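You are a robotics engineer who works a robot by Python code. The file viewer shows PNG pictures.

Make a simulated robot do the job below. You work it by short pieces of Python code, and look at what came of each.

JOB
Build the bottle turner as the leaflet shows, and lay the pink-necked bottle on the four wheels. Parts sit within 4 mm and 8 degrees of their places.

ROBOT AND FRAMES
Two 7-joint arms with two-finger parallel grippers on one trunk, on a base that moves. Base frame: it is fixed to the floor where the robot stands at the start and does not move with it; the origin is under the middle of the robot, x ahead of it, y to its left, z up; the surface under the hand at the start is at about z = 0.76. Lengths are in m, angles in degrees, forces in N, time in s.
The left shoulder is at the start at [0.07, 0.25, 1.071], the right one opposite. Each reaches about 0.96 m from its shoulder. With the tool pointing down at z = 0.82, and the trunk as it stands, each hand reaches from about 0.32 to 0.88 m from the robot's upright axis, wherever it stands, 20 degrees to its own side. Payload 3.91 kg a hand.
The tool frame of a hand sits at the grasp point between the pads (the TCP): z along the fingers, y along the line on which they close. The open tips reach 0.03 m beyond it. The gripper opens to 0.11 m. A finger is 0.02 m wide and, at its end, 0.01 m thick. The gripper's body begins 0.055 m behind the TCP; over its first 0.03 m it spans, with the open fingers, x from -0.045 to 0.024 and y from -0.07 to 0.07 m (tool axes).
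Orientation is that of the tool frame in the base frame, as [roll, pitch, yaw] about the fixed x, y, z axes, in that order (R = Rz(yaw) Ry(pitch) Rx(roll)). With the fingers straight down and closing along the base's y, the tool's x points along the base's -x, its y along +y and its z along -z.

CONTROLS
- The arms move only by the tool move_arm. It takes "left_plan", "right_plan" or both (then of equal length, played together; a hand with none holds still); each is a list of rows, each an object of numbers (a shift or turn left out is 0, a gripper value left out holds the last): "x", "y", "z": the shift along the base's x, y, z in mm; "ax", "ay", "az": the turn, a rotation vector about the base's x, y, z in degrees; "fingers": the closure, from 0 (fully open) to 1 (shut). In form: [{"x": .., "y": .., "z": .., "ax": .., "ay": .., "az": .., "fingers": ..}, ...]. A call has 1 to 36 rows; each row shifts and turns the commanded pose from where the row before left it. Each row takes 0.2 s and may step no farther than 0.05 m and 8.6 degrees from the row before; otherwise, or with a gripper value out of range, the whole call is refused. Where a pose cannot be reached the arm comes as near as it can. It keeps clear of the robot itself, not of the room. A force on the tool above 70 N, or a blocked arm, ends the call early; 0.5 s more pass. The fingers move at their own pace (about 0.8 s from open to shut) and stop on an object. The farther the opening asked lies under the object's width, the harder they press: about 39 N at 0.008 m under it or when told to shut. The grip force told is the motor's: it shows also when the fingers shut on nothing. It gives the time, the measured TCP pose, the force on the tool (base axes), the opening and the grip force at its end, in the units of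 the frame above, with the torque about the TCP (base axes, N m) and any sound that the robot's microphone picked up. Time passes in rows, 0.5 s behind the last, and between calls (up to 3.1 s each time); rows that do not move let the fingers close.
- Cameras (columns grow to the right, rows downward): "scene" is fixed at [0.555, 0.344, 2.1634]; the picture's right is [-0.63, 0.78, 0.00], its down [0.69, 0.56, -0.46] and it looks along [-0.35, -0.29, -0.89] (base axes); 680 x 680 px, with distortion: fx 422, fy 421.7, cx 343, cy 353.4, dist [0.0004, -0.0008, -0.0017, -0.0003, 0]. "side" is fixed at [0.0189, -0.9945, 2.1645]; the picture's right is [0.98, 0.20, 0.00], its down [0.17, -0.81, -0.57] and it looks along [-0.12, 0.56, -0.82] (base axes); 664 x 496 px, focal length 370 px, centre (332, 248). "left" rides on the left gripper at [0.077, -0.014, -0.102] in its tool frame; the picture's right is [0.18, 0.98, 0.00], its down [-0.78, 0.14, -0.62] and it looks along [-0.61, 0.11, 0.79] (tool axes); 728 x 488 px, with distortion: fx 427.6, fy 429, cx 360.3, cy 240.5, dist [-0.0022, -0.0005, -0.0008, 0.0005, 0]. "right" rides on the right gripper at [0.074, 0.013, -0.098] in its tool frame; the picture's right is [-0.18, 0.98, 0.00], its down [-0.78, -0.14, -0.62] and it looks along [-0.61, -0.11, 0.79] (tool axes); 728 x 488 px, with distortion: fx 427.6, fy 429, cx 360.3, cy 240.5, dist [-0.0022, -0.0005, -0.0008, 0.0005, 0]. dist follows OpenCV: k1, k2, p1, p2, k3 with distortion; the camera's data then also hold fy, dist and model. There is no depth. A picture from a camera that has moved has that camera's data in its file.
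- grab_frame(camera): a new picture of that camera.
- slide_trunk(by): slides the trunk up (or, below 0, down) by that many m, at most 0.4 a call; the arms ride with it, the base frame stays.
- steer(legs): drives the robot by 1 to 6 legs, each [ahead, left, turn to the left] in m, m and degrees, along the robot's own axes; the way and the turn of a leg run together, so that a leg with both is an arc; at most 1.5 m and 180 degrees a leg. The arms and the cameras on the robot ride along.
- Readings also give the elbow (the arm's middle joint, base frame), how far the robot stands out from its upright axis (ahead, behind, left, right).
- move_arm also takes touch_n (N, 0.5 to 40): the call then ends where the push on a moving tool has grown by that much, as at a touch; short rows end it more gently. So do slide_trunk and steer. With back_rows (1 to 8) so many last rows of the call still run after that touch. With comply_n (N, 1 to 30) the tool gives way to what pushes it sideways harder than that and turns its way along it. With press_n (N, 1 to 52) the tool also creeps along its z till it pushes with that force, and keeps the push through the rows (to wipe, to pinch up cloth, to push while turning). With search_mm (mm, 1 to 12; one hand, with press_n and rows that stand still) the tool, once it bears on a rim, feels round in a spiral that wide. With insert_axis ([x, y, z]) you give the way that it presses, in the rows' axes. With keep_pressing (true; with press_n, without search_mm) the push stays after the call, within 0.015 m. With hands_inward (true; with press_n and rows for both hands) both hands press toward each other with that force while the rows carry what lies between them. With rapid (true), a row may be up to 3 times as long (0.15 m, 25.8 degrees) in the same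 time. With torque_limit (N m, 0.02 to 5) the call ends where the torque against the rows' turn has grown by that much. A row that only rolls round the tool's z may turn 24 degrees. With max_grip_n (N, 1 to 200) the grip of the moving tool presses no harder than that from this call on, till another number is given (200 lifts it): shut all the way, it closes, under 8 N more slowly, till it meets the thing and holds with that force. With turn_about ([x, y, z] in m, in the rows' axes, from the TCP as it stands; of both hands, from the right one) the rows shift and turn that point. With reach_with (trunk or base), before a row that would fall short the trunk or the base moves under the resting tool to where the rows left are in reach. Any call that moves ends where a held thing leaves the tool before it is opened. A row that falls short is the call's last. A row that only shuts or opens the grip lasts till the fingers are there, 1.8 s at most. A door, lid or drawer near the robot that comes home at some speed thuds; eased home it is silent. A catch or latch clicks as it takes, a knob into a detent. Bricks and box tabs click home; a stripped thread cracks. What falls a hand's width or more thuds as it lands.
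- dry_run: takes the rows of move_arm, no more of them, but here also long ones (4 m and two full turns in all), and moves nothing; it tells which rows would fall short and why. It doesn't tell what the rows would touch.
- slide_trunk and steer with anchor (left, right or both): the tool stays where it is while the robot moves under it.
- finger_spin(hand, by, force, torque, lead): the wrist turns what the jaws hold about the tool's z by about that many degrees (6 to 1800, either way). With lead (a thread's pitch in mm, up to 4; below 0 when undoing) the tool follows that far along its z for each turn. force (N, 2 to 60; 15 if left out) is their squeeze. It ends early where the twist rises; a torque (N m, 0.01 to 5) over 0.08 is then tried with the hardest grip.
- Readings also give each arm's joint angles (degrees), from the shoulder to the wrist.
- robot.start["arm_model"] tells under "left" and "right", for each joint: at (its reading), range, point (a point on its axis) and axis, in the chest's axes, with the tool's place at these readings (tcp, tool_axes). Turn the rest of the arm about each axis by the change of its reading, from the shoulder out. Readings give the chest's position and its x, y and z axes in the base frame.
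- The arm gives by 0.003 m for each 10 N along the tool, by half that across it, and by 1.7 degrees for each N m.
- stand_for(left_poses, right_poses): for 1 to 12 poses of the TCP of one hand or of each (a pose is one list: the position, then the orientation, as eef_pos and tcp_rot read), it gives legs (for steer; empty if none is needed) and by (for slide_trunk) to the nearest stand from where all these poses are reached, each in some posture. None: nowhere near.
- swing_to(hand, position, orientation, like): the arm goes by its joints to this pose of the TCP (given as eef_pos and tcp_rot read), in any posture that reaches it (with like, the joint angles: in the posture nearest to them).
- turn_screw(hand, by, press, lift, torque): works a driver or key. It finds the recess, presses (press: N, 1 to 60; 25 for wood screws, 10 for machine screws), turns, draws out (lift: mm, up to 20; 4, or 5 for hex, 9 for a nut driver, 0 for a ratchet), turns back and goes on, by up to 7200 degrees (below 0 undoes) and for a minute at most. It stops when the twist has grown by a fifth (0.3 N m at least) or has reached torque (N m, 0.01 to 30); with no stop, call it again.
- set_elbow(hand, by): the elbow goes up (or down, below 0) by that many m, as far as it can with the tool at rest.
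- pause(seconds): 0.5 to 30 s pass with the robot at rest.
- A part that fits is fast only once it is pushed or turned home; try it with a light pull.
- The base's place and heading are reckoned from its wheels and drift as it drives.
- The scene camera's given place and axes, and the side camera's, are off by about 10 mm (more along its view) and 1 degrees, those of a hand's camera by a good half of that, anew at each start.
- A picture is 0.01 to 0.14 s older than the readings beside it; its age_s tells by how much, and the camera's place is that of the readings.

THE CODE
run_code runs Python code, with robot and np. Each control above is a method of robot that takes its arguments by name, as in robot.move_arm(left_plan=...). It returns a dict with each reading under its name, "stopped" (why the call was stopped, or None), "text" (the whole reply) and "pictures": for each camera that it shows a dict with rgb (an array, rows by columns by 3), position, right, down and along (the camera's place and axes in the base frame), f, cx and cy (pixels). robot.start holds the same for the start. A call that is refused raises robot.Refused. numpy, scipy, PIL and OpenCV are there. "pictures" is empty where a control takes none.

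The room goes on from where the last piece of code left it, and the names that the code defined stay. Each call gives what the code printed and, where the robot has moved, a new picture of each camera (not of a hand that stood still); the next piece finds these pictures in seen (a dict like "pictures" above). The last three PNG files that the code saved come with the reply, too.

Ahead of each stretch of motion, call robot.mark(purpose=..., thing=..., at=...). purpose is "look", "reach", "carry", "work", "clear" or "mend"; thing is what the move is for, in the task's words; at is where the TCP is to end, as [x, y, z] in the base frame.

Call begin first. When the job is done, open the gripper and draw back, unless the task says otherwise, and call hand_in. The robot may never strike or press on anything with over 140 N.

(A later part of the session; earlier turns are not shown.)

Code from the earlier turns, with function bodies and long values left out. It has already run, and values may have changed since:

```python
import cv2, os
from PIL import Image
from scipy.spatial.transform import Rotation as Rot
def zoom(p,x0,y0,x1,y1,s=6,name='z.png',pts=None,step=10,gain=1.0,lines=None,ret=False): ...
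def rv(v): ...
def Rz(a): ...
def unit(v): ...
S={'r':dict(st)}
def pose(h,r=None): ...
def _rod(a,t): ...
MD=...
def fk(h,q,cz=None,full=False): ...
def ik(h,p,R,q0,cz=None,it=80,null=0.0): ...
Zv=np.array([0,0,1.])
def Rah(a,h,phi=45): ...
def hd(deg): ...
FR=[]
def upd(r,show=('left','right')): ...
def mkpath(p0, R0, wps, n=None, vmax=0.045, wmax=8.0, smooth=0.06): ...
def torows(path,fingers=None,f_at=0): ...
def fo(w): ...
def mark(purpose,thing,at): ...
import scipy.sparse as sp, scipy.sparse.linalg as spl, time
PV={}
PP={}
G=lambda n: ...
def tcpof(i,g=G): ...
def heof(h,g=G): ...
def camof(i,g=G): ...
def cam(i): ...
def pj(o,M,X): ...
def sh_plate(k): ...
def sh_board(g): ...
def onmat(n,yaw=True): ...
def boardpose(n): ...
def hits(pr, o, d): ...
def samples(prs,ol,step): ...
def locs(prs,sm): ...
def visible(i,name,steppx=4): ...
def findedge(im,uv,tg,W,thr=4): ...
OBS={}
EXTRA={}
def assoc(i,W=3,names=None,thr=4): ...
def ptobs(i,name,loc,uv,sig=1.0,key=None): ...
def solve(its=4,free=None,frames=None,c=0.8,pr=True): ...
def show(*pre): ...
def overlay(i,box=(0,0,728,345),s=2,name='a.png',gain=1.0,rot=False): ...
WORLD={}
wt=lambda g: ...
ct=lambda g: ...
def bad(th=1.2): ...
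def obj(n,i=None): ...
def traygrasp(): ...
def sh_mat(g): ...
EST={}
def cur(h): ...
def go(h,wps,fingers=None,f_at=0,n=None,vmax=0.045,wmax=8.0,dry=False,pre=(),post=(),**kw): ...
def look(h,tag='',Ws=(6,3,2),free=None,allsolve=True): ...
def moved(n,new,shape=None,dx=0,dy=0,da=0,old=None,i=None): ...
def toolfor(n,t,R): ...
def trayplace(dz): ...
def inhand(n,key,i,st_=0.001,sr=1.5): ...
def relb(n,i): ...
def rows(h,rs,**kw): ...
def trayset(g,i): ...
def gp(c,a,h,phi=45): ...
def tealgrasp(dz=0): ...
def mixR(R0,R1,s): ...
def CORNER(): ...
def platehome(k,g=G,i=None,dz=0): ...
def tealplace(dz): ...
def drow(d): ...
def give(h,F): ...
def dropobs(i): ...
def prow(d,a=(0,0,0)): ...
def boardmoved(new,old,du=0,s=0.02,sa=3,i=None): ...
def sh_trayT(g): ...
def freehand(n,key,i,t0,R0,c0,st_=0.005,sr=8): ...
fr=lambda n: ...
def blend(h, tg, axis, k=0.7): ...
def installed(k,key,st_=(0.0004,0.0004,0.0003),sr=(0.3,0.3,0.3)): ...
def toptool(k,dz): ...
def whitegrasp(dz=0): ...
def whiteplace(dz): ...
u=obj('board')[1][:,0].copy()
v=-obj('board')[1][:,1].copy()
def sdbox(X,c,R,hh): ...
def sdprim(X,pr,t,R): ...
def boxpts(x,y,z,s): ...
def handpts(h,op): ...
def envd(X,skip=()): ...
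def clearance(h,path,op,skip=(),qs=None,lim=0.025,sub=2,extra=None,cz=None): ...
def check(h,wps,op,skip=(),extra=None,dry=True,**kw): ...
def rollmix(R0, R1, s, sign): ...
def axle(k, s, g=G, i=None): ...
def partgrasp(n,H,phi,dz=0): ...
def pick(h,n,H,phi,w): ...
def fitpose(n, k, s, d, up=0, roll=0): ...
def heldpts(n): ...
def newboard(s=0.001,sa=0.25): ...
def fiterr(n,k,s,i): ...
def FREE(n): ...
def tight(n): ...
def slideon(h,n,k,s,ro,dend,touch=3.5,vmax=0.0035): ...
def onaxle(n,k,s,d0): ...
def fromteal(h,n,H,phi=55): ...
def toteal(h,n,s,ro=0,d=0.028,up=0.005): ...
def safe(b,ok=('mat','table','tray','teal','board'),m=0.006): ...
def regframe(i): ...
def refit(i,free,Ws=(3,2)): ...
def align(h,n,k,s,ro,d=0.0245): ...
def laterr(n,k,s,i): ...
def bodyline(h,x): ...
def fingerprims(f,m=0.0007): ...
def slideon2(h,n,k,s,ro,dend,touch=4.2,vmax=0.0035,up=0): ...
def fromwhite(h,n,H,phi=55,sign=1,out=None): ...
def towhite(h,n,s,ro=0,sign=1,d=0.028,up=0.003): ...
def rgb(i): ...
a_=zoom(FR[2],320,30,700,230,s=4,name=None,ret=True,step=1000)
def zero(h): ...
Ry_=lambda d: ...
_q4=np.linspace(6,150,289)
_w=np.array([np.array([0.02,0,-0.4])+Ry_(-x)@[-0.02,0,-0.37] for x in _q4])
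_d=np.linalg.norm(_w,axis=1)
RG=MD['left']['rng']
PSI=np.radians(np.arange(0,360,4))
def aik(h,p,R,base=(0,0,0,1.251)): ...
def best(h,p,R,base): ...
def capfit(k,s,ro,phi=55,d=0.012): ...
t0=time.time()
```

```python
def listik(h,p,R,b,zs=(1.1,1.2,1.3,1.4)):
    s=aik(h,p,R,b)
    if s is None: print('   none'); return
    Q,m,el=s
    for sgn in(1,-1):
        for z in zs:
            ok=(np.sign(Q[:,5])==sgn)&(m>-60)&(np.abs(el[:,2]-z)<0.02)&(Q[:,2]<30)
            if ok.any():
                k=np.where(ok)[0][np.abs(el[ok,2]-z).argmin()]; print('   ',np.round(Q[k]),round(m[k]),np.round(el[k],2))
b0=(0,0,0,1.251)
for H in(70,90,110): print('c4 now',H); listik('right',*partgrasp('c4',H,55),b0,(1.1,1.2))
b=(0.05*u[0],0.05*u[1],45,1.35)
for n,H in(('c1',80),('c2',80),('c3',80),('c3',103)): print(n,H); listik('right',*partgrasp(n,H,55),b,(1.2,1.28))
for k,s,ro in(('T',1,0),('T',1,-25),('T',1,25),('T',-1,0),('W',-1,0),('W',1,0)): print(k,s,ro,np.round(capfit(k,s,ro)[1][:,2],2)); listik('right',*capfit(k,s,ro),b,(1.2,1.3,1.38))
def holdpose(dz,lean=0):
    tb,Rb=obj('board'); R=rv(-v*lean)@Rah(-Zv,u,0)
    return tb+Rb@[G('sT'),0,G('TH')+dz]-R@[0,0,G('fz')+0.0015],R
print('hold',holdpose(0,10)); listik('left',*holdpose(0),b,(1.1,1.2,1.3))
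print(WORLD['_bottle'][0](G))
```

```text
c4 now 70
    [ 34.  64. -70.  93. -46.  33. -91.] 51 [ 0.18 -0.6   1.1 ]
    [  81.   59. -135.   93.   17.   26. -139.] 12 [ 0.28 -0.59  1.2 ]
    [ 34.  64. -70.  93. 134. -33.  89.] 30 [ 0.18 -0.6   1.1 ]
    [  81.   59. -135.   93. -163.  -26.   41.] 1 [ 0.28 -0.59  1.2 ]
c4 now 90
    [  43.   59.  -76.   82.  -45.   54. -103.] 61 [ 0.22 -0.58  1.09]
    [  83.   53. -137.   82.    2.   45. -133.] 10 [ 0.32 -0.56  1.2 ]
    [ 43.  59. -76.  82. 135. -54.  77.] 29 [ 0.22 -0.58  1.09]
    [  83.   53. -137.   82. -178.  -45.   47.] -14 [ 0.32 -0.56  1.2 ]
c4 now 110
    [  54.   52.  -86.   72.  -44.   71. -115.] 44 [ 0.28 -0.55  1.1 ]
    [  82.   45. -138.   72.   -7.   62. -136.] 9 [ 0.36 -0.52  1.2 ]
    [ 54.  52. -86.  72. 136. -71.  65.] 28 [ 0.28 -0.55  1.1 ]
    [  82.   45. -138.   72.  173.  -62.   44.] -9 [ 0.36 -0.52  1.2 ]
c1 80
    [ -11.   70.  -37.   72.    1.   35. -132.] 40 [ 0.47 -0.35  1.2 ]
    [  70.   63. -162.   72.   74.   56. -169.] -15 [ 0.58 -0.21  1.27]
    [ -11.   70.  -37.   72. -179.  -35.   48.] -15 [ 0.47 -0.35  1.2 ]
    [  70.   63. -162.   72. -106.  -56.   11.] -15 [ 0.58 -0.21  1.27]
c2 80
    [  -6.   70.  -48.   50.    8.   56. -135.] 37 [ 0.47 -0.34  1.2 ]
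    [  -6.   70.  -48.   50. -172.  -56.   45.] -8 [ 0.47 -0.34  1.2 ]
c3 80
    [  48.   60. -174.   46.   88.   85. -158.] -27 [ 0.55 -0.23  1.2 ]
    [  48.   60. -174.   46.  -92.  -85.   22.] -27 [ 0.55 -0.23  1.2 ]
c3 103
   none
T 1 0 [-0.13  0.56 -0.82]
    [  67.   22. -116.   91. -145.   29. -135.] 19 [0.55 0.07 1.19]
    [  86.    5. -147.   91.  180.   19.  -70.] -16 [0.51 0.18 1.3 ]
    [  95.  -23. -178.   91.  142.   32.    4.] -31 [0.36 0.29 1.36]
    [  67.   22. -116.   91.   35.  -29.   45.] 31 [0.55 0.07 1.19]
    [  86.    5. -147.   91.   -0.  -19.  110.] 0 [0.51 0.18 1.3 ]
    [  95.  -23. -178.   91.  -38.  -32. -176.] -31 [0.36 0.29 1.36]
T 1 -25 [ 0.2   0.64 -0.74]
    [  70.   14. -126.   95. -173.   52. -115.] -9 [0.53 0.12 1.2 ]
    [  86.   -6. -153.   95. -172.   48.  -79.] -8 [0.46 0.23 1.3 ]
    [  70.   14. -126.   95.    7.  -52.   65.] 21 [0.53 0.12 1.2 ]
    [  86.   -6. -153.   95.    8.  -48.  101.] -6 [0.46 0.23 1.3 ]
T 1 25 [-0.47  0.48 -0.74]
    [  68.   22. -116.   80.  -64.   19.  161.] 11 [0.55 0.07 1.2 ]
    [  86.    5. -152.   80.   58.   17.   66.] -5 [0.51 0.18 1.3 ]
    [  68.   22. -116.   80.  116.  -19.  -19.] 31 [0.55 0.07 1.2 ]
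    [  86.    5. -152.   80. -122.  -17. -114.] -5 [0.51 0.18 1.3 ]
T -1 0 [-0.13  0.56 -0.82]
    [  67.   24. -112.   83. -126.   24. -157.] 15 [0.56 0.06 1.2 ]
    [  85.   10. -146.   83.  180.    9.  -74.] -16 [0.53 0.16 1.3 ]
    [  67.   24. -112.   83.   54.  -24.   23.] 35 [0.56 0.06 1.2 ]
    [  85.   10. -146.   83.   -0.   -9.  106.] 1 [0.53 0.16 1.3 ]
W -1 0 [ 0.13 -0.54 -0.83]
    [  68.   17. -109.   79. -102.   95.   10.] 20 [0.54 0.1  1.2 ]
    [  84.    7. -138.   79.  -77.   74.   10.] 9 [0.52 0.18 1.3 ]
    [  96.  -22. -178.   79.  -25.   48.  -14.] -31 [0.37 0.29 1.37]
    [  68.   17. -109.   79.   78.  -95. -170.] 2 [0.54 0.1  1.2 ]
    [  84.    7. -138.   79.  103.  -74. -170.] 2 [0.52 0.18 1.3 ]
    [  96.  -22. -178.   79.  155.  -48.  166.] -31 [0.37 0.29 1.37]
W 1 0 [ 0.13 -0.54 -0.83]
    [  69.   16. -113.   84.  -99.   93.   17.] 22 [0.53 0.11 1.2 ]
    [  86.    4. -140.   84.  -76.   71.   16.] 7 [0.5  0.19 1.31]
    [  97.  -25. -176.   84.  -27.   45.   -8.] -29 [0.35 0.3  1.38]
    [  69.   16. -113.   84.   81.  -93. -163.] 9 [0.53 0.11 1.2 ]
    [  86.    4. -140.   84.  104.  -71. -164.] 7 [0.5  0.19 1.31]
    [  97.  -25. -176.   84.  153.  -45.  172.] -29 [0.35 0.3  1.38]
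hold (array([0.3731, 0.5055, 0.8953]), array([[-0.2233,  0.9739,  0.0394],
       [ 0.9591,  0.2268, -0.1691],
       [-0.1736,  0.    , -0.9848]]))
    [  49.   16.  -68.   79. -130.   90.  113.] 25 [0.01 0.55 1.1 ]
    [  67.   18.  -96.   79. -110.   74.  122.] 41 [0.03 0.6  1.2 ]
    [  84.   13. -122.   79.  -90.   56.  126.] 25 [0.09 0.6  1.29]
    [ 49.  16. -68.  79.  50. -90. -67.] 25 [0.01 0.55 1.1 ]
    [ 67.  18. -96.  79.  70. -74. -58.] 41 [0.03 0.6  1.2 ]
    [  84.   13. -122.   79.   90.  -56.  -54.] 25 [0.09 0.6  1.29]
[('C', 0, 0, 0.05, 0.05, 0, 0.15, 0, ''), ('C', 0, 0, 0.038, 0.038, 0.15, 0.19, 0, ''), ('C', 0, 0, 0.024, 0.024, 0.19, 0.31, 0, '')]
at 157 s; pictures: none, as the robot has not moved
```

```python
from scipy.interpolate import PchipInterpolator
BZ=np.array([0,0.008,0.03,0.08,0.11,0.135,0.16,0.185,0.21,0.24,0.265,0.28,0.295,0.303]); BR0=np.array([.038,.0435,.044,.044,.0435,.04,.033,.0245,.019,.016,.016,.017,.016,.008])
def botsil(c,x,y,BR,zb_=None,axis=None,org=None,n=70):
    f=PchipInterpolator(BZ,BR); z=np.linspace(0.001,BZ[-1],n); r=f(z); dr=f(z,1)
    org=np.array([x,y,G('zm')]) if org is None else org; A=np.eye(3)
    if axis is not None: xx=unit(np.cross(Zv,axis)); A=np.c_[xx,np.cross(axis,xx),axis]
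    o=A.T@(np.array(c['position'])-org); d=np.hypot(o[0],o[1]); t0=np.arctan2(o[1],o[0]); cs=(r+dr*(o[2]-z))/d; ok=np.abs(cs)<1; out=[]
    for s in(-1,1):
        t=t0+s*np.arccos(cs[ok]); out.append(np.c_[r[ok]*np.cos(t),r[ok]*np.sin(t),z[ok]]@A.T+org)
    th=np.linspace(0,2*np.pi,40); out.append(np.c_[f(0.004)*np.cos(th),f(0.004)*np.sin(th),np.full(40,0.004)]@A.T+org)
    out.append(np.c_[BR[-1]*np.cos(th),BR[-1]*np.sin(th),np.full(40,BZ[-1])][::3]@A.T+org)
    return out
def botshow(ids,x,y,BR,name):
    ims=[]
    for i in ids:
        im=(255*(rgb(i)/255.)**0.7).astype(np.uint8)[:345].copy(); o,M=camof(i)
        for X in botsil(cam(i),x,y,BR):
            X=X[(X-o)@M[2]>0.02]
            for q in pj(o,M,X):
                if np.abs(q).max()<2000: cv2.circle(im,(int(q[0]*16),int(q[1]*16)),12,(0,255,0),-1,cv2.LINE_AA,4)
        ims.append(im)
    Image.fromarray(np.vstack([np.hstack(ims[k:k+2]) for k in range(0,len(ims),2)])).save(name)
botshow((1,3,5,14,43,49),0.487,-0.224,BR0,'a.png')
botshow((12,13,29,30,44,50),0.487,-0.224,BR0,'b.png')
```

```text
at 157 s; pictures: a.png, b.png
```

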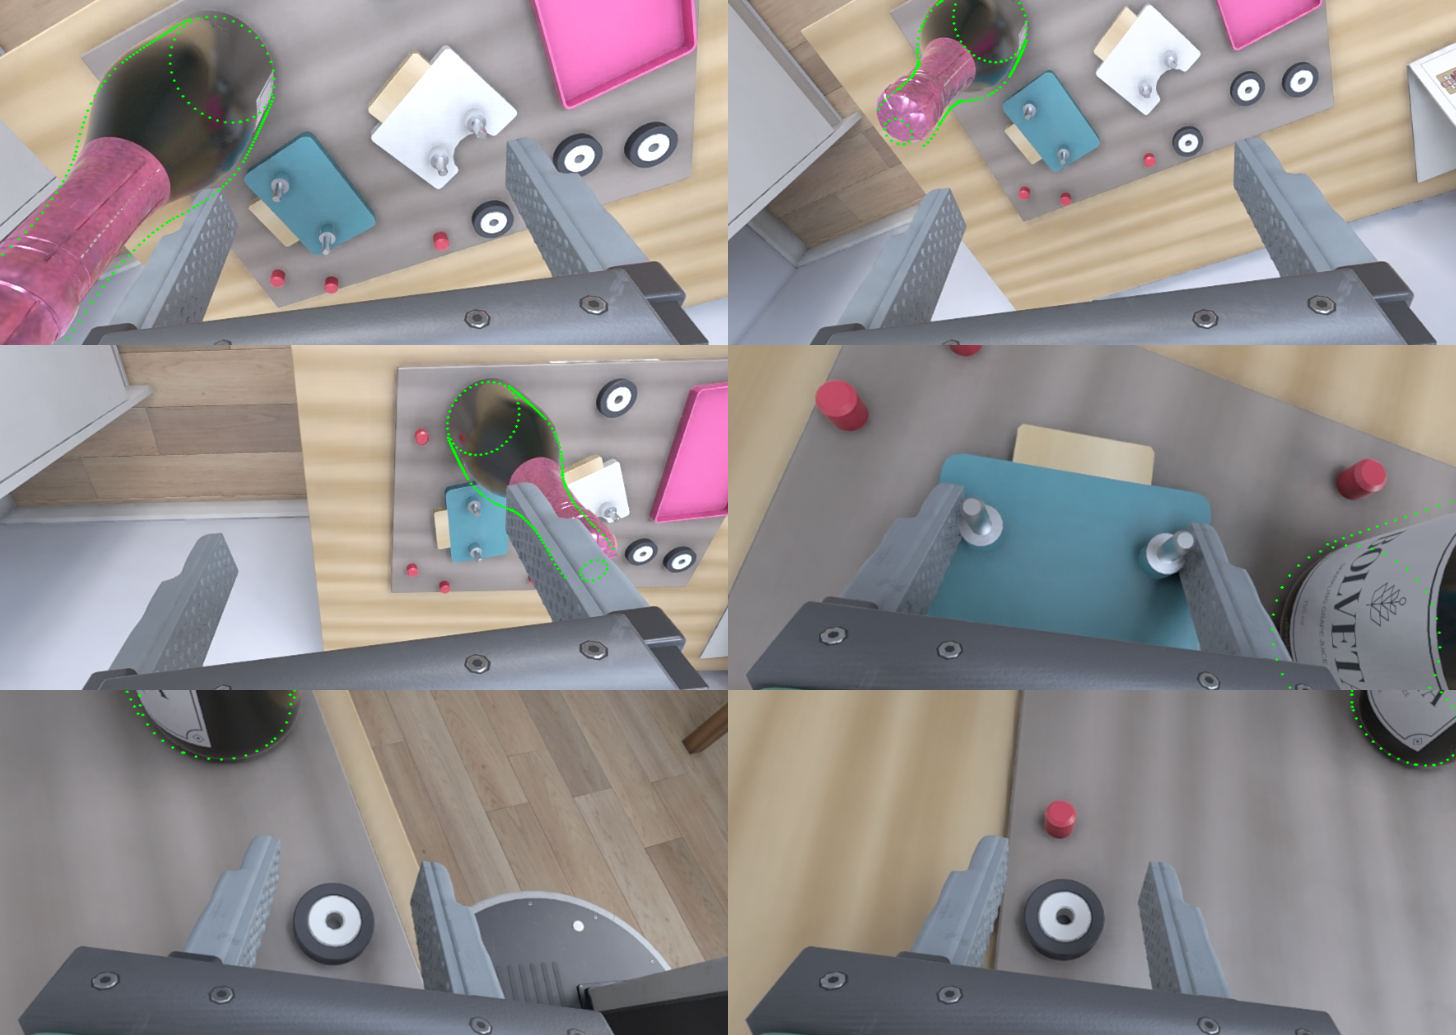

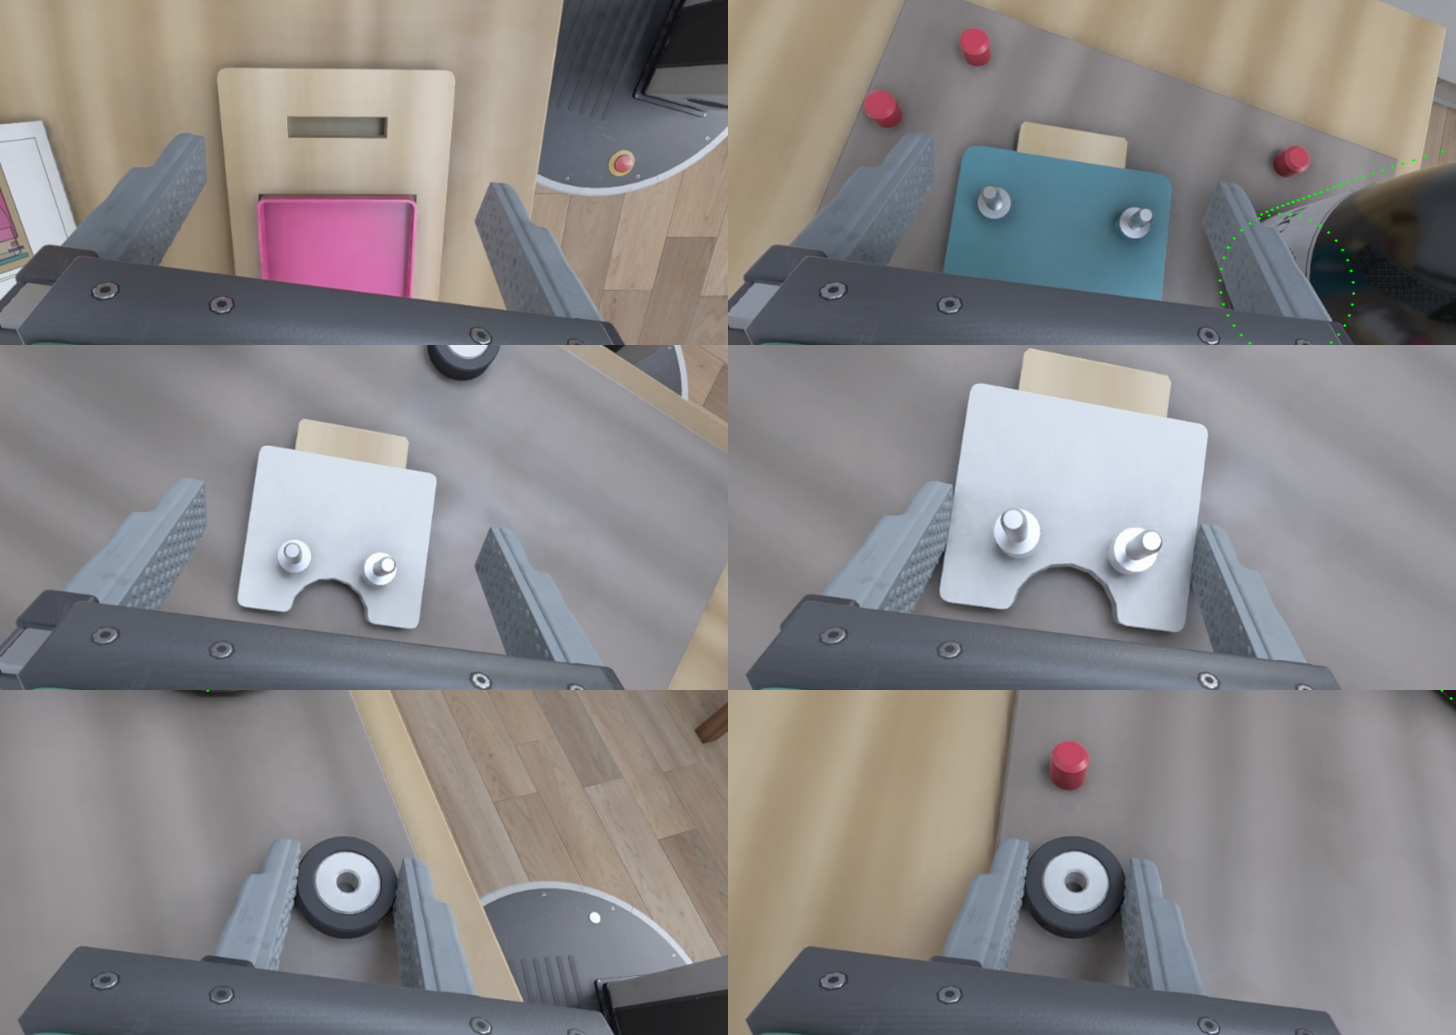

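```python
PV['botx'],PV['boty']=0.4835,-0.2222
def virt(pR,b): Q=Rz(-b[2]); return (Q@(pR[0]-[b[0],b[1],b[3]-1.251]),Q@pR[1])+tuple(pR[2:])
def capgrasp(n,H,dz=0,phi=55):
    t,R=obj(n); return gp(t+[0,0,0.002+dz]+0.0025*hd(H),-Zv,hd(H),phi)
def up(pR,d): return (pR[0]+np.array([0,0,d]),pR[1])
def backz(pR,d): return (pR[0]-d*pR[1][:,2],pR[1])
def transit(A,B,sign,zt=1.0,bow=0.0):
    m=lambda x:rollmix(A[1],B[1],x,sign) if sign else mixR(A[1],B[1],x); o=[]
    for s,w in((0.08,0.6),(0.3,0.95),(0.5,1),(0.7,0.95),(0.92,0.6)):
        p=A[0]*(1-s)+B[0]*s; p[2]+=w*(zt-p[2]); o.append((p+bow*w*v,m(s)))
    return o+[B]
def simq(h,path,q,b=None):
    out=[]
    for p,R in path:
        q,e=ik(h,p,R,q,it=30); out.append(q)
        if e>2e-3: print('   short',np.round(q),round(e,3))
    return out
def unv(X,b): return X@Rz(b[2]).T+[b[0],b[1],b[3]-1.251]
def armbot(qs,b):
    dm=9
    for q in qs:
        P=unv(fk('right',q,None,True)[2],b)
        for A,B,r_ in((P[1],P[3],0.062),(P[3],P[5],0.05)):
            X=np.linspace(A,B,15); dm=min(dm,(np.hypot(np.hypot(X[:,0]-G('botx'),X[:,1]-G('boty')),np.maximum(X[:,2]-1.06,0))-r_-0.02).min())
    return dm
def longrows(P): return torows([x[:2] for x in P])
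def trial(b,ro=0,sg=1,H3=80,H2=70,H1=80,dr=True):
    P0=pose('right'); g4=capgrasp('c4',112); lift=(np.array([0.56,-0.33,1.03]),rv(v*-20)@g4[1])
    first=[(np.array([0.5,-0.37,1.0]),mixR(P0[1],g4[1],0.6)),backz(g4,0.06),g4,backz(g4,0.06),lift]
    q=np.array(S['r']['right_joint angles'],float); q=simq('right',mkpath(*P0,first),q)[-1]; print('lift',np.round(q))
    A=(unv(lift[0],b),Rz(b[2])@lift[1]); allp=first[:]
    for nm,B,sign in(('Tn',capfit('T',1,ro),sg),('c3',capgrasp('c3',H3),-sg),('Tf',capfit('T',-1,ro),sg),('c2',capgrasp('c2',H2),-sg),('Wf',capfit('W',-1,0),0),('c1',capgrasp('c1',H1),0),('Wn',capfit('W',1,0),0)):
        w=[virt(x,b) for x in transit(A,B,sign)]; qs=simq('right',mkpath(*virt(A,b),w),q); q=qs[-1]; Q=np.array(qs)
        print(nm,len(qs),np.round(q),'margin',np.round(np.minimum(Q-RG[:,0],RG[:,1]-Q).min(0)),'bottle %.3f'%armbot(qs,b),'step',np.abs(np.diff(Q,axis=0)).max().round(),np.round(unv(fk('right',q,None,True)[2][3],b),2)); A=B; allp+=[w[0],w[2],w[4],w[5]]
    if dr:
        L0=pose('left'); hl=virt(holdpose(0),b); pl=[L0,backz(L0,0.045),up(backz(L0,0.045),0.1),(hl[0]*0.5+L0[0]*0.5+[0,0,0.18],mixR(L0[1],hl[1],0.5)),up(hl,0.15),up(hl,0.15)]; pl+=[hl]*(len(allp)+1-len(pl))
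        for n in(len(allp),25,21,17,13,9):
            try: print(n,robot.dry_run(left_plan=longrows(pl)[:n],right_plan=longrows([P0]+allp)[:n])['text']); break
            except robot.Refused as e: pass
for sg in(1,-1):
    print('sg',sg); trial((0,0,45,1.36),0,sg)
```

```text
sg 1
lift [ 81.  61. -87.  90. -59.  84. -85.]
Tn 31 [  28.   12.  -57.   82. -145.   54.  172.] margin [89. 35. 37. 42. 19. 31.  0.] bottle 0.097 step 15.0 [ 0.41 -0.04  1.02]
c3 26 [  49.   69. -147.   55.   64.   68. -160.] margin [61. 35.  0. 18. 15. 47.  0.] bottle 0.044 step 43.0 [ 0.56 -0.31  1.25]
Tf 26 [  41.   17.  -69.   73. -131.   45.  171.] margin [74. 40.  0. 23. 33. 47.  1.] bottle 0.068 step 40.0 [ 0.48 -0.01  1.07]
c2 25 [  57.   69. -147.   65.   72.   57. -163.] margin [67. 40.  0. 24. 23. 58.  1.] bottle 0.064 step 56.0 [ 0.57 -0.31  1.26]
Wf 19 [  63.   11. -101.   68. -107.  100.    5.] margin [74. 34.  0. 21. 45. 15.  8.] bottle 0.084 step 52.0 [0.51 0.08 1.18]
c1 18 [  16.   72.  -75.   75.   28.   31. -149.] margin [82. 34. 46. 24. 47. 15. 23.] bottle 0.060 step 82.0 [ 0.52 -0.36  1.23]
Wn 18 [  61.   10. -101.   73. -108.  101.   11.] margin [82. 33. 46. 21. 44. 13. 23.] bottle 0.060 step 87.0 [0.51 0.08 1.17]
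21 left hand would fall short: row 2, 3 (row 2: joint 4 at its end (1 is at the shoulder); short by 0.026 m and 0.0 degrees; another posture of the arm reaches the last pose; with reach_with the robot looks for a place from which the rows are in reach)
sg -1
lift [ 81.  61. -87.  90. -59.  84. -85.]
Tn 22 [  59.   17. -105.   82. -137.   32. -150.] margin [89. 40. 42. 42. 27. 31. 22.] bottle 0.151 step 6.0 [0.53 0.04 1.16]
c3 29 [  45.   70. -139.   55.   60.   66. -159.] margin [98. 40.  8. 18. 25. 49.  7.] bottle 0.053 step 47.0 [ 0.55 -0.33  1.25]
Tf 29 [  73.   13. -124.   73. -120.   16. -150.] margin [90. 36.  8. 23. 32. 49.  8.] bottle 0.070 step 27.0 [0.54 0.08 1.23]
c2 30 [  57.   69. -147.   65.   72.   57. -163.] margin [75. 36.  0. 24. 30. 58.  3.] bottle 0.067 step 54.0 [ 0.57 -0.31  1.26]
Wf 19 [  63.   11. -101.   68. -107.  100.    5.] margin [74. 34.  0. 21. 45. 15.  8.] bottle 0.084 step 52.0 [0.51 0.08 1.18]
c1 18 [  16.   72.  -75.   75.   28.   31. -149.] margin [82. 34. 46. 24. 47. 15. 23.] bottle 0.060 step 82.0 [ 0.52 -0.36  1.23]
Wn 18 [  61.   10. -101.   73. -108.  101.   11.] margin [82. 33. 46. 21. 44. 13. 23.] bottle 0.060 step 87.0 [0.51 0.08 1.17]
21 left hand would fall short: row 2, 3 (row 2: joint 4 at its end (1 is at the shoulder); short by 0.026 m and 0.0 degrees; another posture of the arm reaches the last pose; with reach_with the robot looks for a place from which the rows are in reach)
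right hand would fall short: row 20 (row 20: joint 7 at its end (1 is at the shoulder); short by 0.162 m and 44.0 degrees; another posture of the arm reaches the last pose; with reach_with the robot looks for a place from which the rows are in reach)
at 160 s; pictures: scene, side
```

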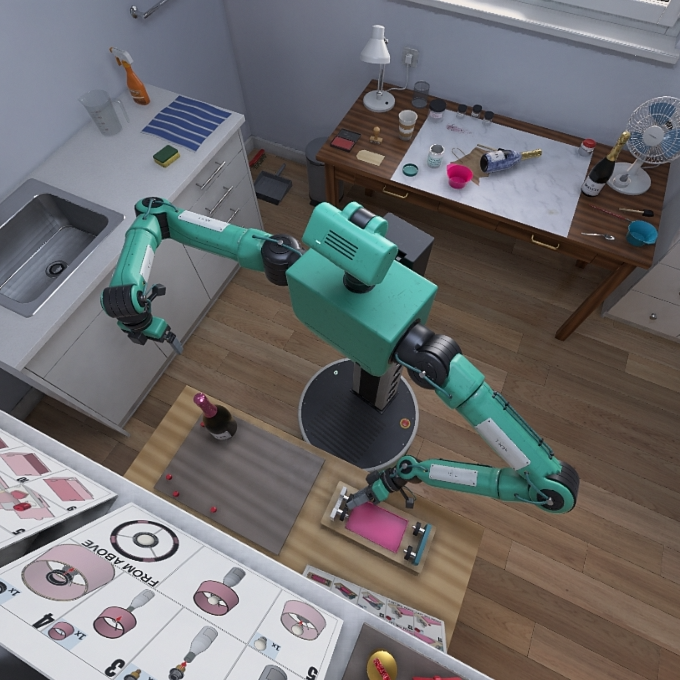

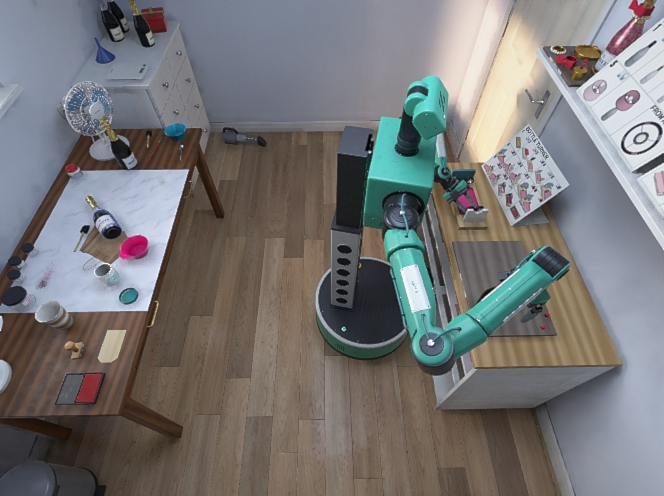

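```python
L0=cur('left'); L1=(L0[0]-0.022*L0[1][:,2]+0.012*u,L0[1]); HL=holdpose(0.035)
wl=[L1+(3,),(L1[0]+0.035*u+[0,0,0.035],mixR(L0[1],HL[1],0.2)),(L1[0]*0.4+HL[0]*0.6+[0,0,0.04],mixR(L0[1],HL[1],0.7)),HL]
b_=check('left',wl,0.046,skip=('w1',))
P0=pose('right'); g4=capgrasp('c4',112); pre4=(g4[0]-0.025*hd(112)+[0,0,0.03],g4[1])
wr=[(np.array([0.50,-0.385,1.03]),mixR(P0[1],g4[1],0.5)),(pre4[0]-0.035*hd(112)+[0,0,0.06],mixR(P0[1],g4[1],0.95)),pre4+(2,)]
b_=check('right',wr+[g4],0.034,skip=('c4',))
```

```text
12 rows, max step [32.6  7.5] every row is in reach
0 [0.39  0.277 0.854] [ 26.  77. -86. 129. -46. -35.  37.] 0.0 [0.12 0.63 1.15]
4 [0.365 0.32  0.888] [ 28.  88. -85. 136. -31. -30.  30.] 0.0 [0.09 0.65 1.22]
8 [0.371 0.403 0.936] [ 33.  98. -66. 136.  56. -41. -30.] 0.0 [0.06 0.65 1.29]
12 [0.374 0.5   0.931] [ 34.  94. -59. 121.  80. -67. -47.] 0.0 [0.07 0.65 1.27]
clearance: finger/w3 6@0.0, finger/tray 13@0.0, finger/white 15@0.0, finger/board 23@0.0
18 rows, max step [28.2  7.8] every row is in reach
0 [ 0.449 -0.38   1.174] [  93.   74.  -74.  120.  -80.  105. -155.] 0.0 [ 0.19 -0.63  1.26]
4 [ 0.475 -0.383  1.102] [  85.   71.  -79.  110.  -75.  101. -141.] 0.0 [ 0.21 -0.62  1.24]
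8 [ 0.506 -0.382  1.013] [  76.   67.  -83.   94.  -65.   94. -128.] 0.0 [ 0.24 -0.61  1.21]
12 [ 0.538 -0.365  0.919] [  66.   60.  -85.   78.  -51.   85. -118.] 0.0 [ 0.27 -0.58  1.16]
16 [ 0.537 -0.332  0.838] [  57.   54.  -86.   71.  -45.   77. -115.] 0.0 [ 0.28 -0.56  1.12]
18 [ 0.526 -0.305  0.8  ] [  54.   52.  -86.   71.  -45.   73. -115.] 0.0 [ 0.28 -0.55  1.1 ]
clearance: finger/mat 2@18.0, finger/table 8@18.0, finger/_bottle 13@18.0
at 160 s; pictures: scene, side
```

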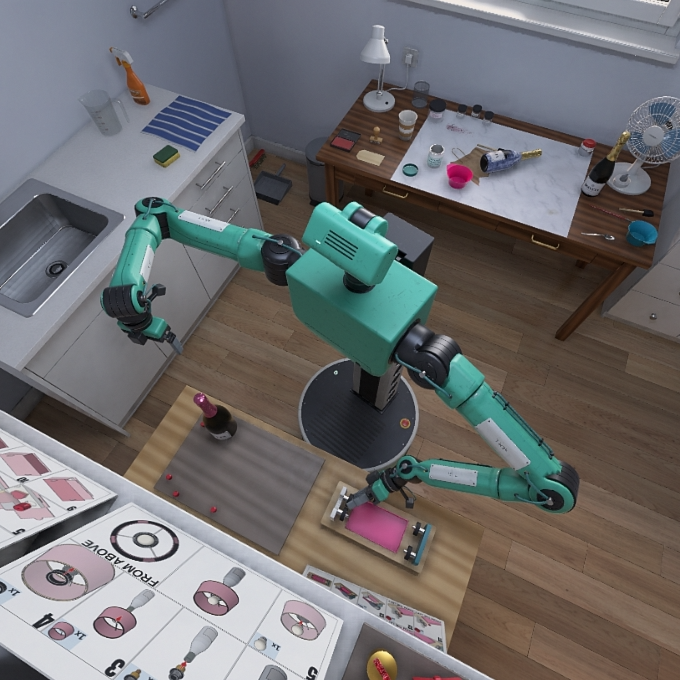

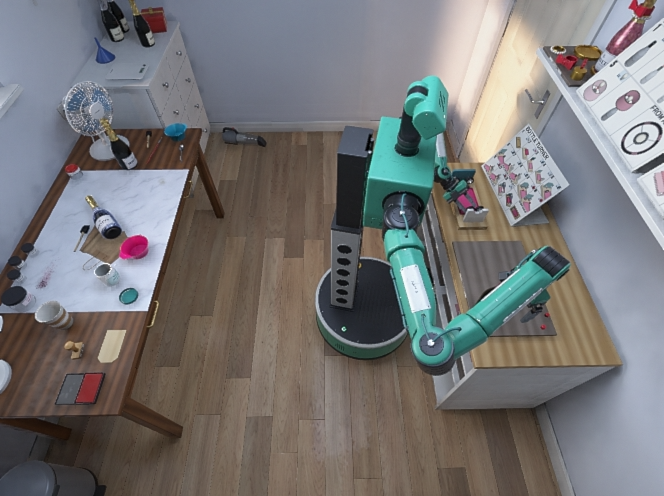

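```python
def both(wl,wr,fl=None,fl_at=0,fr=None,fr_at=0,n=None,**kw):
    n=n or max(len(mkpath(*cur('left'),wl)),len(mkpath(*cur('right'),wr)))-1
    pl=mkpath(*cur('left'),wl,n); pr_=mkpath(*cur('right'),wr,n)
    r=upd(robot.move_arm(left_plan=torows(pl,fl,fl_at),right_plan=torows(pr_,fr,fr_at),**kw))
    for h,P in(('left',pl),('right',pr_)):
        if r['stopped'] is None: EST[h]=P[-1]
        else: EST.pop(h,None)
        print(' ',h,'off target mm',np.round((pose(h)[0]-P[-1][0])*1000,1))
    return r
mark('clear','wheel',L0[0])
rows('left',[{'fingers':fo(0.046)}])
onaxle('w1','W',1,0.0006)
mark('reach','cap',g4[0])
both(wl,wr,fo(0.08),8,fo(0.034),1)
il=look('left','hover',free=(S['B'],S['iT']),allsolve=False)
ir=look('right','prec4',Ws=(8,5,3,2),free=('heright',),allsolve=False); show('heright'); show('heleft')
overlay(ir,name='a.png',gain=1.3); overlay(il,name='b.png')
```

```text
t 160.3 stopped None chest [0.0021, 0.0004, 1.2511] {'left_mean force': [0.22, 0.12, -0.33], 'right_mean force': [0.24, 0.34, 0.27], "left joints allow a turn about the tool's z of": [220.0, -290.0]}
  left [0.3909, 0.2765, 0.8535] [122.0, 20.7, 74.5] F [0.3, -0.2, 1.1] T [-0.01, 0.02, 0.0] op 0.0455 gf 0.0 q [26.0, 77.3, -85.7, 130.0, -46.0, -34.6, 37.0] el [0.1202, 0.6382, 1.152]
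t 165.0 stopped None chest [0.0026, -0.0, 1.2511] {"left joints allow a turn about the tool's z of": [120.0, -220.0], "right joints allow a turn about the tool's z of": [310.0, -60.0]}
  left [0.3742, 0.498, 0.9304] [-179.9, 0.7, 103.3] F [-0.2, 0.2, -0.1] T [-0.03, -0.03, 0.01] op 0.0796 gf 0.1 q [29.0, 95.6, -54.5, 121.4, 81.1, -65.3, -47.4] el [0.069, 0.6484, 1.2784]
  right [0.536, -0.3298, 0.8304] [-180.0, -55.1, 112.3] F [0.8, 0.6, -0.1] T [0.01, -0.02, -0.01] op 0.0343 gf 0.0 q [57.2, 54.5, -86.3, 71.7, -44.3, 76.6, -114.8] el [0.2791, -0.5626, 1.1178]
  left off target mm [-0.1 -2.4 -0.4]
  right off target mm [ 1.  -2.1  0.2]
frame 59 left hover
n 232 median|r| 0.357
tcp est [0.3737 0.4995 0.929 ] [-179.9381    0.6815  103.2865]
f59_0=0.0005(0.0007)  f59_1=0.0002(0.0007)  f59_2=-0.0012(0.0002)  f59_3=-0.0499(0.1057)  f59_4=-0.0762(0.0994)  f59_5=-0.0122(0.1076)
frame 60 right prec4
n 60 median|r| 0.183
tcp est [ 0.5365 -0.3301  0.8307] [-179.8669  -55.09    112.321 ]
f60_0=0.0001(0.0009)  f60_1=-0.0001(0.0009)  f60_2=0.0003(0.0009)  f60_3=-0.0007(0.1192)  f60_4=0.0236(0.1189)  f60_5=0.0170(0.1189)
heright0=0.0119(0.0019)  heright1=0.0052(0.0017)  heright2=-0.0169(0.0015)  heright3=-0.1117(0.5253)  heright4=0.8502(0.4158)  heright5=0.3525(0.4113)
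heleft0=0.0076(0.0000)  heleft1=0.0040(0.0000)  heleft2=-0.0187(0.0000)  heleft3=-0.6205(0.0000)  heleft4=0.2743(0.0000)  heleft5=-0.3220(0.0000)
at 165 s; pictures: scene, right, left, side, a.png, b.png
```

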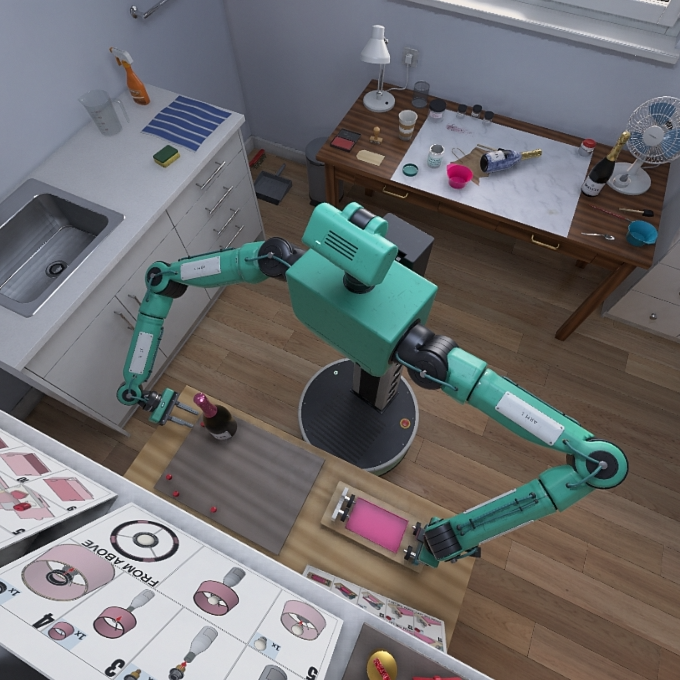

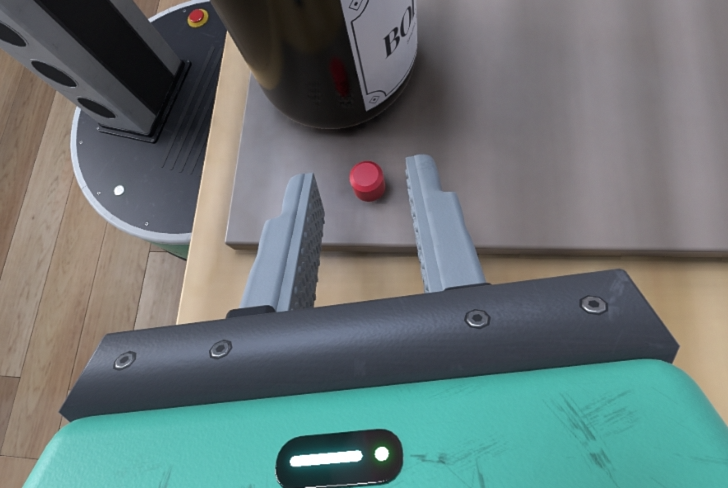

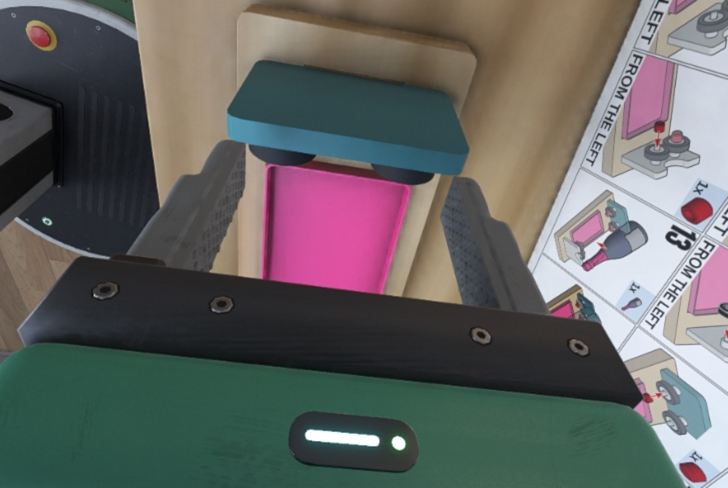

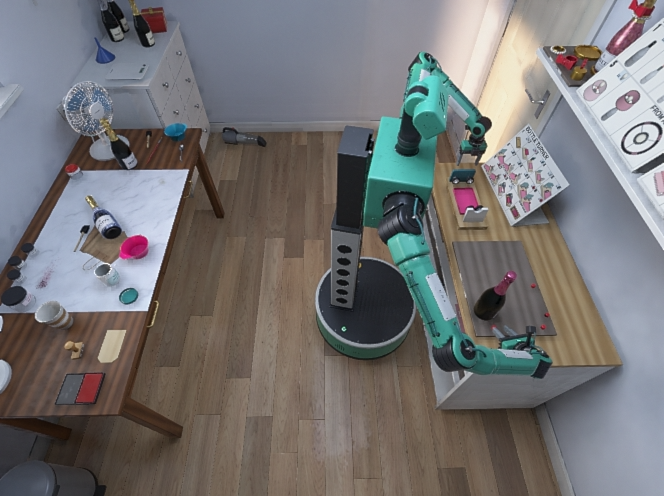

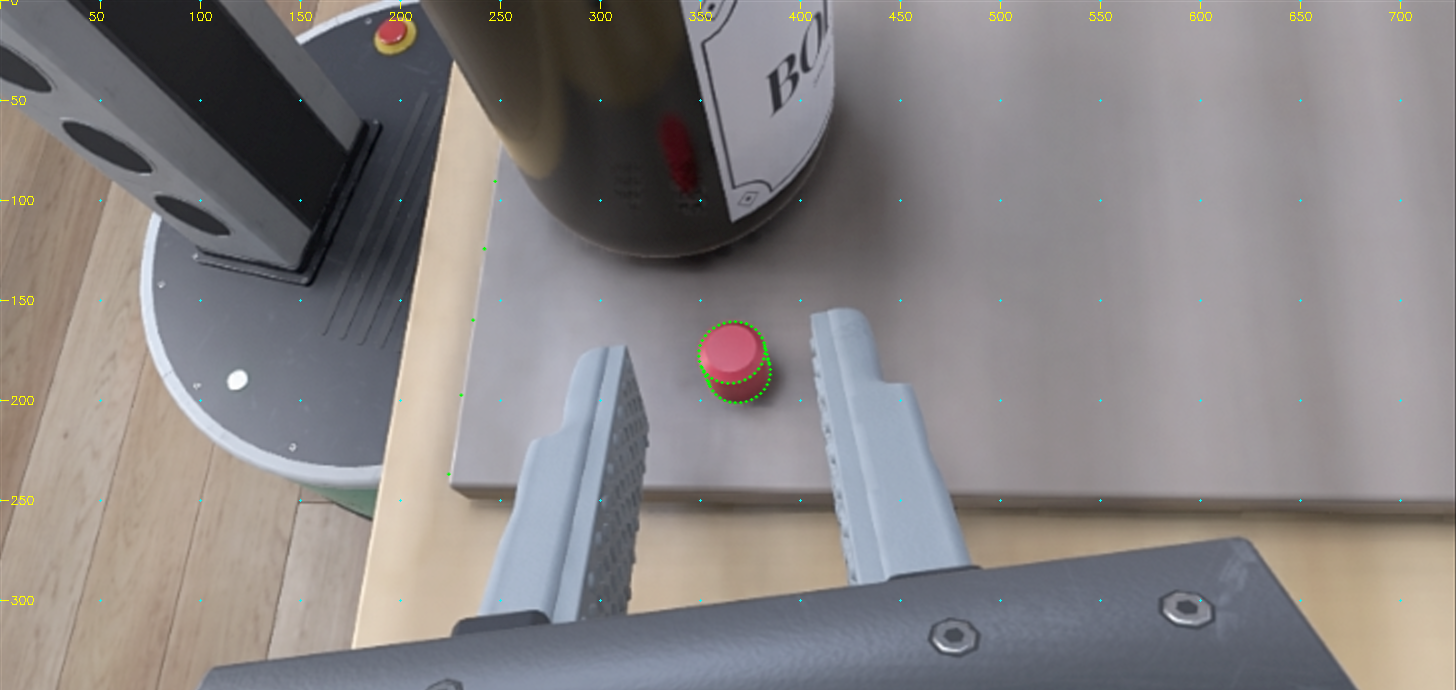

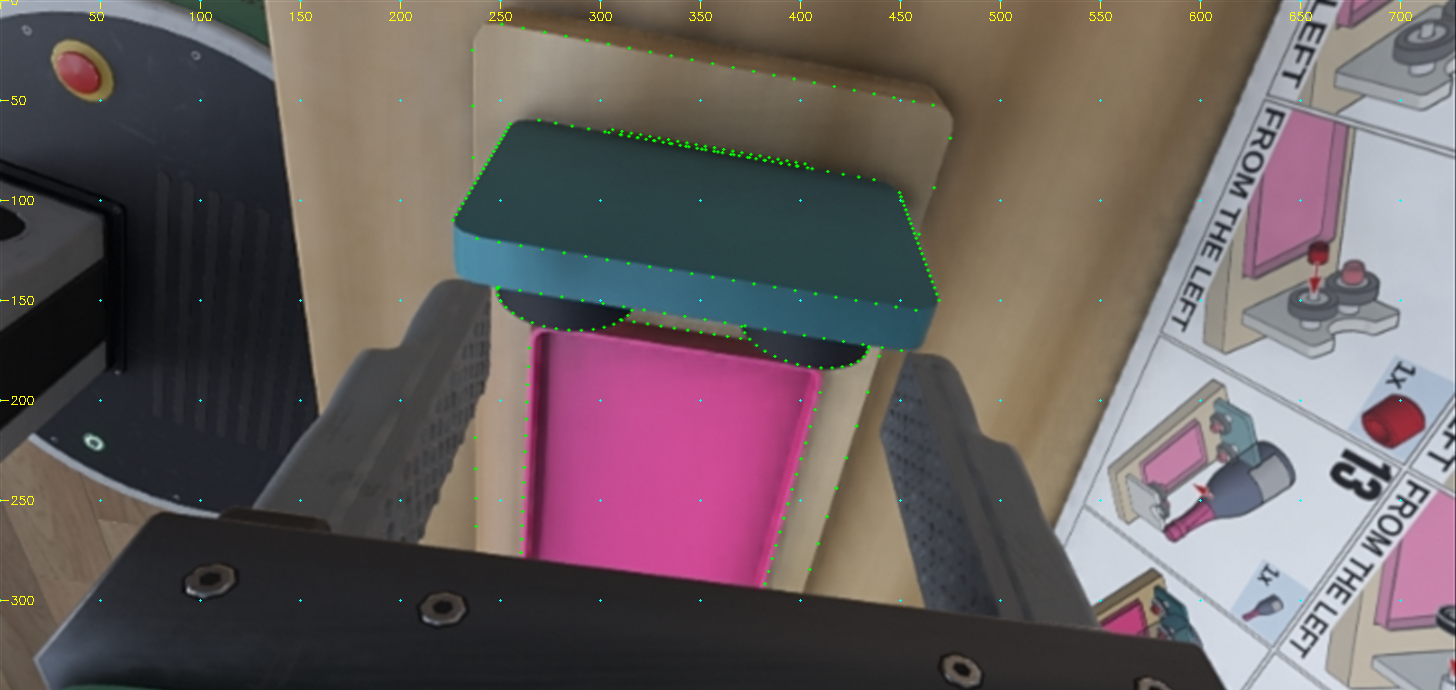

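```python
print([k for k in EXTRA if k[1]=='tool' or FR[k[0]]['h']=='right'] if all(isinstance(k[0],int) for k in EXTRA) else list(EXTRA))
print([k for k in OBS if FR[k[0]]['h']=='right'], S.get('skip'))
def toolpts(i):
    f=FR[i]; t,R=tcpof(i); o,M=camof(i); X=[]
    for s in(-1,1):
        for x in(-1,1): X.append([x*G('fw'),s*(f['op']/2+G('fy')),G('fz')])
    return pj(o,M,np.array(X)@R.T+t)
def matline(i):
    t,R=obj('mat'); o,M=camof(i); X=np.array([[x*G('mhx'),-G('mhy'),0] for x in np.linspace(-1,1,40)]+[[-G('mhx'),y*G('mhy'),0] for y in np.linspace(-1,0,20)]); return pj(o,M,X@R.T+t)
zoom(FR[60],200,130,500,330,s=4,name='a.png',pts=np.vstack([toolpts(60),matline(60)]),step=20)
zoom(FR[50],220,120,520,320,s=4,name='b.png',pts=toolpts(50),step=20)
print(heof('left'),heof('right'),FR[50]['op'],FR[60]['op'], [PP['heright%d'%k] for k in range(6)])
```

```text
[(0, 'w1', 0), (0, 'w2', 1), (2, 'w1', 2), (2, 'w2', 3), (2, 'w3', 4), (1, 'w3', 6), (1, 'w2', 7), (1, 'w1', 8), (3, 'w3', 9), (3, 'w2', 10), (3, 'w1', 11), (5, 'w4', 12), (5, 'w2', 13), (5, 'w1', 14), (1, 'c1', 15), (1, 'c2', 16), (1, 'c3', 17), (5, 'c3', 18), (5, 'c2', 19), (5, 'c4', 20), (2, 'c1', 21), (3, 'c1', 22), (3, 'c2', 23), (3, 'c3', 24), (1, 'teal', 25), (1, 'teal', 26), (1, 'teal', 27), (1, 'teal', 28), (5, 'teal', 29), (5, 'teal', 30), (5, 'teal', 31), (5, 'teal', 32), (1, 'white', 33), (1, 'white', 34), (1, 'white', 35), (1, 'white', 36), (5, 'white', 37), (5, 'white', 38), (4, 'board', 39), (4, 'board', 40), (4, 'board', 41), (4, 'board', 42), (4, 'board', 43), (4, 'board', 44), (4, 'board', 45), (4, 'board', 46), (4, 'board', 47), (4, 'board', 48), (4, 'board', 49), (4, 'board', 50), (4, 'board', 51), (4, 'board', 52), (4, 'board', 53), (0, 'board', 54), (0, 'tray', 55), (0, 'tray', 56), (4, 'tray',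 57), (1, 'tray', 58), (5, 'tray', 59), (5, 'tray', 60), (0, 'mat', 61), (2, 'mat', 62), (1, 'mat', 63), (5, 'mat', 64), (5, 'mat', 65), (5, 'mat', 66), (0, 'tool', 67), (0, 'tool', 68), (0, 'tool', 69), (0, 'tool', 70), (1, 'tool', 71), (1, 'tool', 72), (1, 'tool', 73), (1, 'tool', 74), (1, 'teal', ('c', 0, -1)), (1, 'teal', ('c', -1, -1)), (1, 'teal', ('c', -1, 1)), (1, 'teal', ('c', 0, 1)), (1, 'white', ('c', 0, 1)), (1, 'white', ('c', 0, -1)), (1, 'white', ('c', -1, -1)), (1, 'white', ('c', -1, 1)), (1, 'teal', ('n', -1)), (1, 'teal', ('n', 1)), (1, 'white', ('n', 1)), (1, 'white', ('n', -1)), ('zb',), (7, 'tool', 'a')]
[(1, 'w1'), (1, 'w2'), (1, 'w3'), (1, 'c1'), (1, 'c2'), (1, 'c3'), (1, 'mat'), (1, 'tray'), (1, 'teal'), (1, 'white'), (3, 'w1'), (3, 'w2'), (3, 'w3'), (3, 'c1'), (3, 'c2'), (3, 'c3'), (3, 'mat'), (3, 'tray'), (3, 'teal'), (3, 'white'), (5, 'w1'), (5, 'w2'), (5, 'w4'), (5, 'c2'), (5, 'c3'), (5, 'c4'), (5, 'mat'), (5, 'tray'), (5, 'teal'), (5, 'white'), (60, 'c4'), (60, 'mat')] ('tray',)
(array([ 0.0844, -0.0097, -0.1207]), array([[ 0.1725,  0.985 ,  0.0018],
       [-0.7813,  0.138 , -0.6087],
       [-0.5998,  0.1036,  0.7934]])) (array([ 0.0856,  0.018 , -0.1151]), array([[-0.1841,  0.9828,  0.0127],
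       [-0.7775, -0.1376, -0.6137],
       [-0.6014, -0.1229,  0.7894]])) 0.0385 0.0343 [(0.0, 0.007), (0.0, 0.007), (0.0, 0.007), (0.0, 0.7), (0.0, 0.7), (0.0, 0.7)]
at 165 s; pictures: a.png, b.png
```

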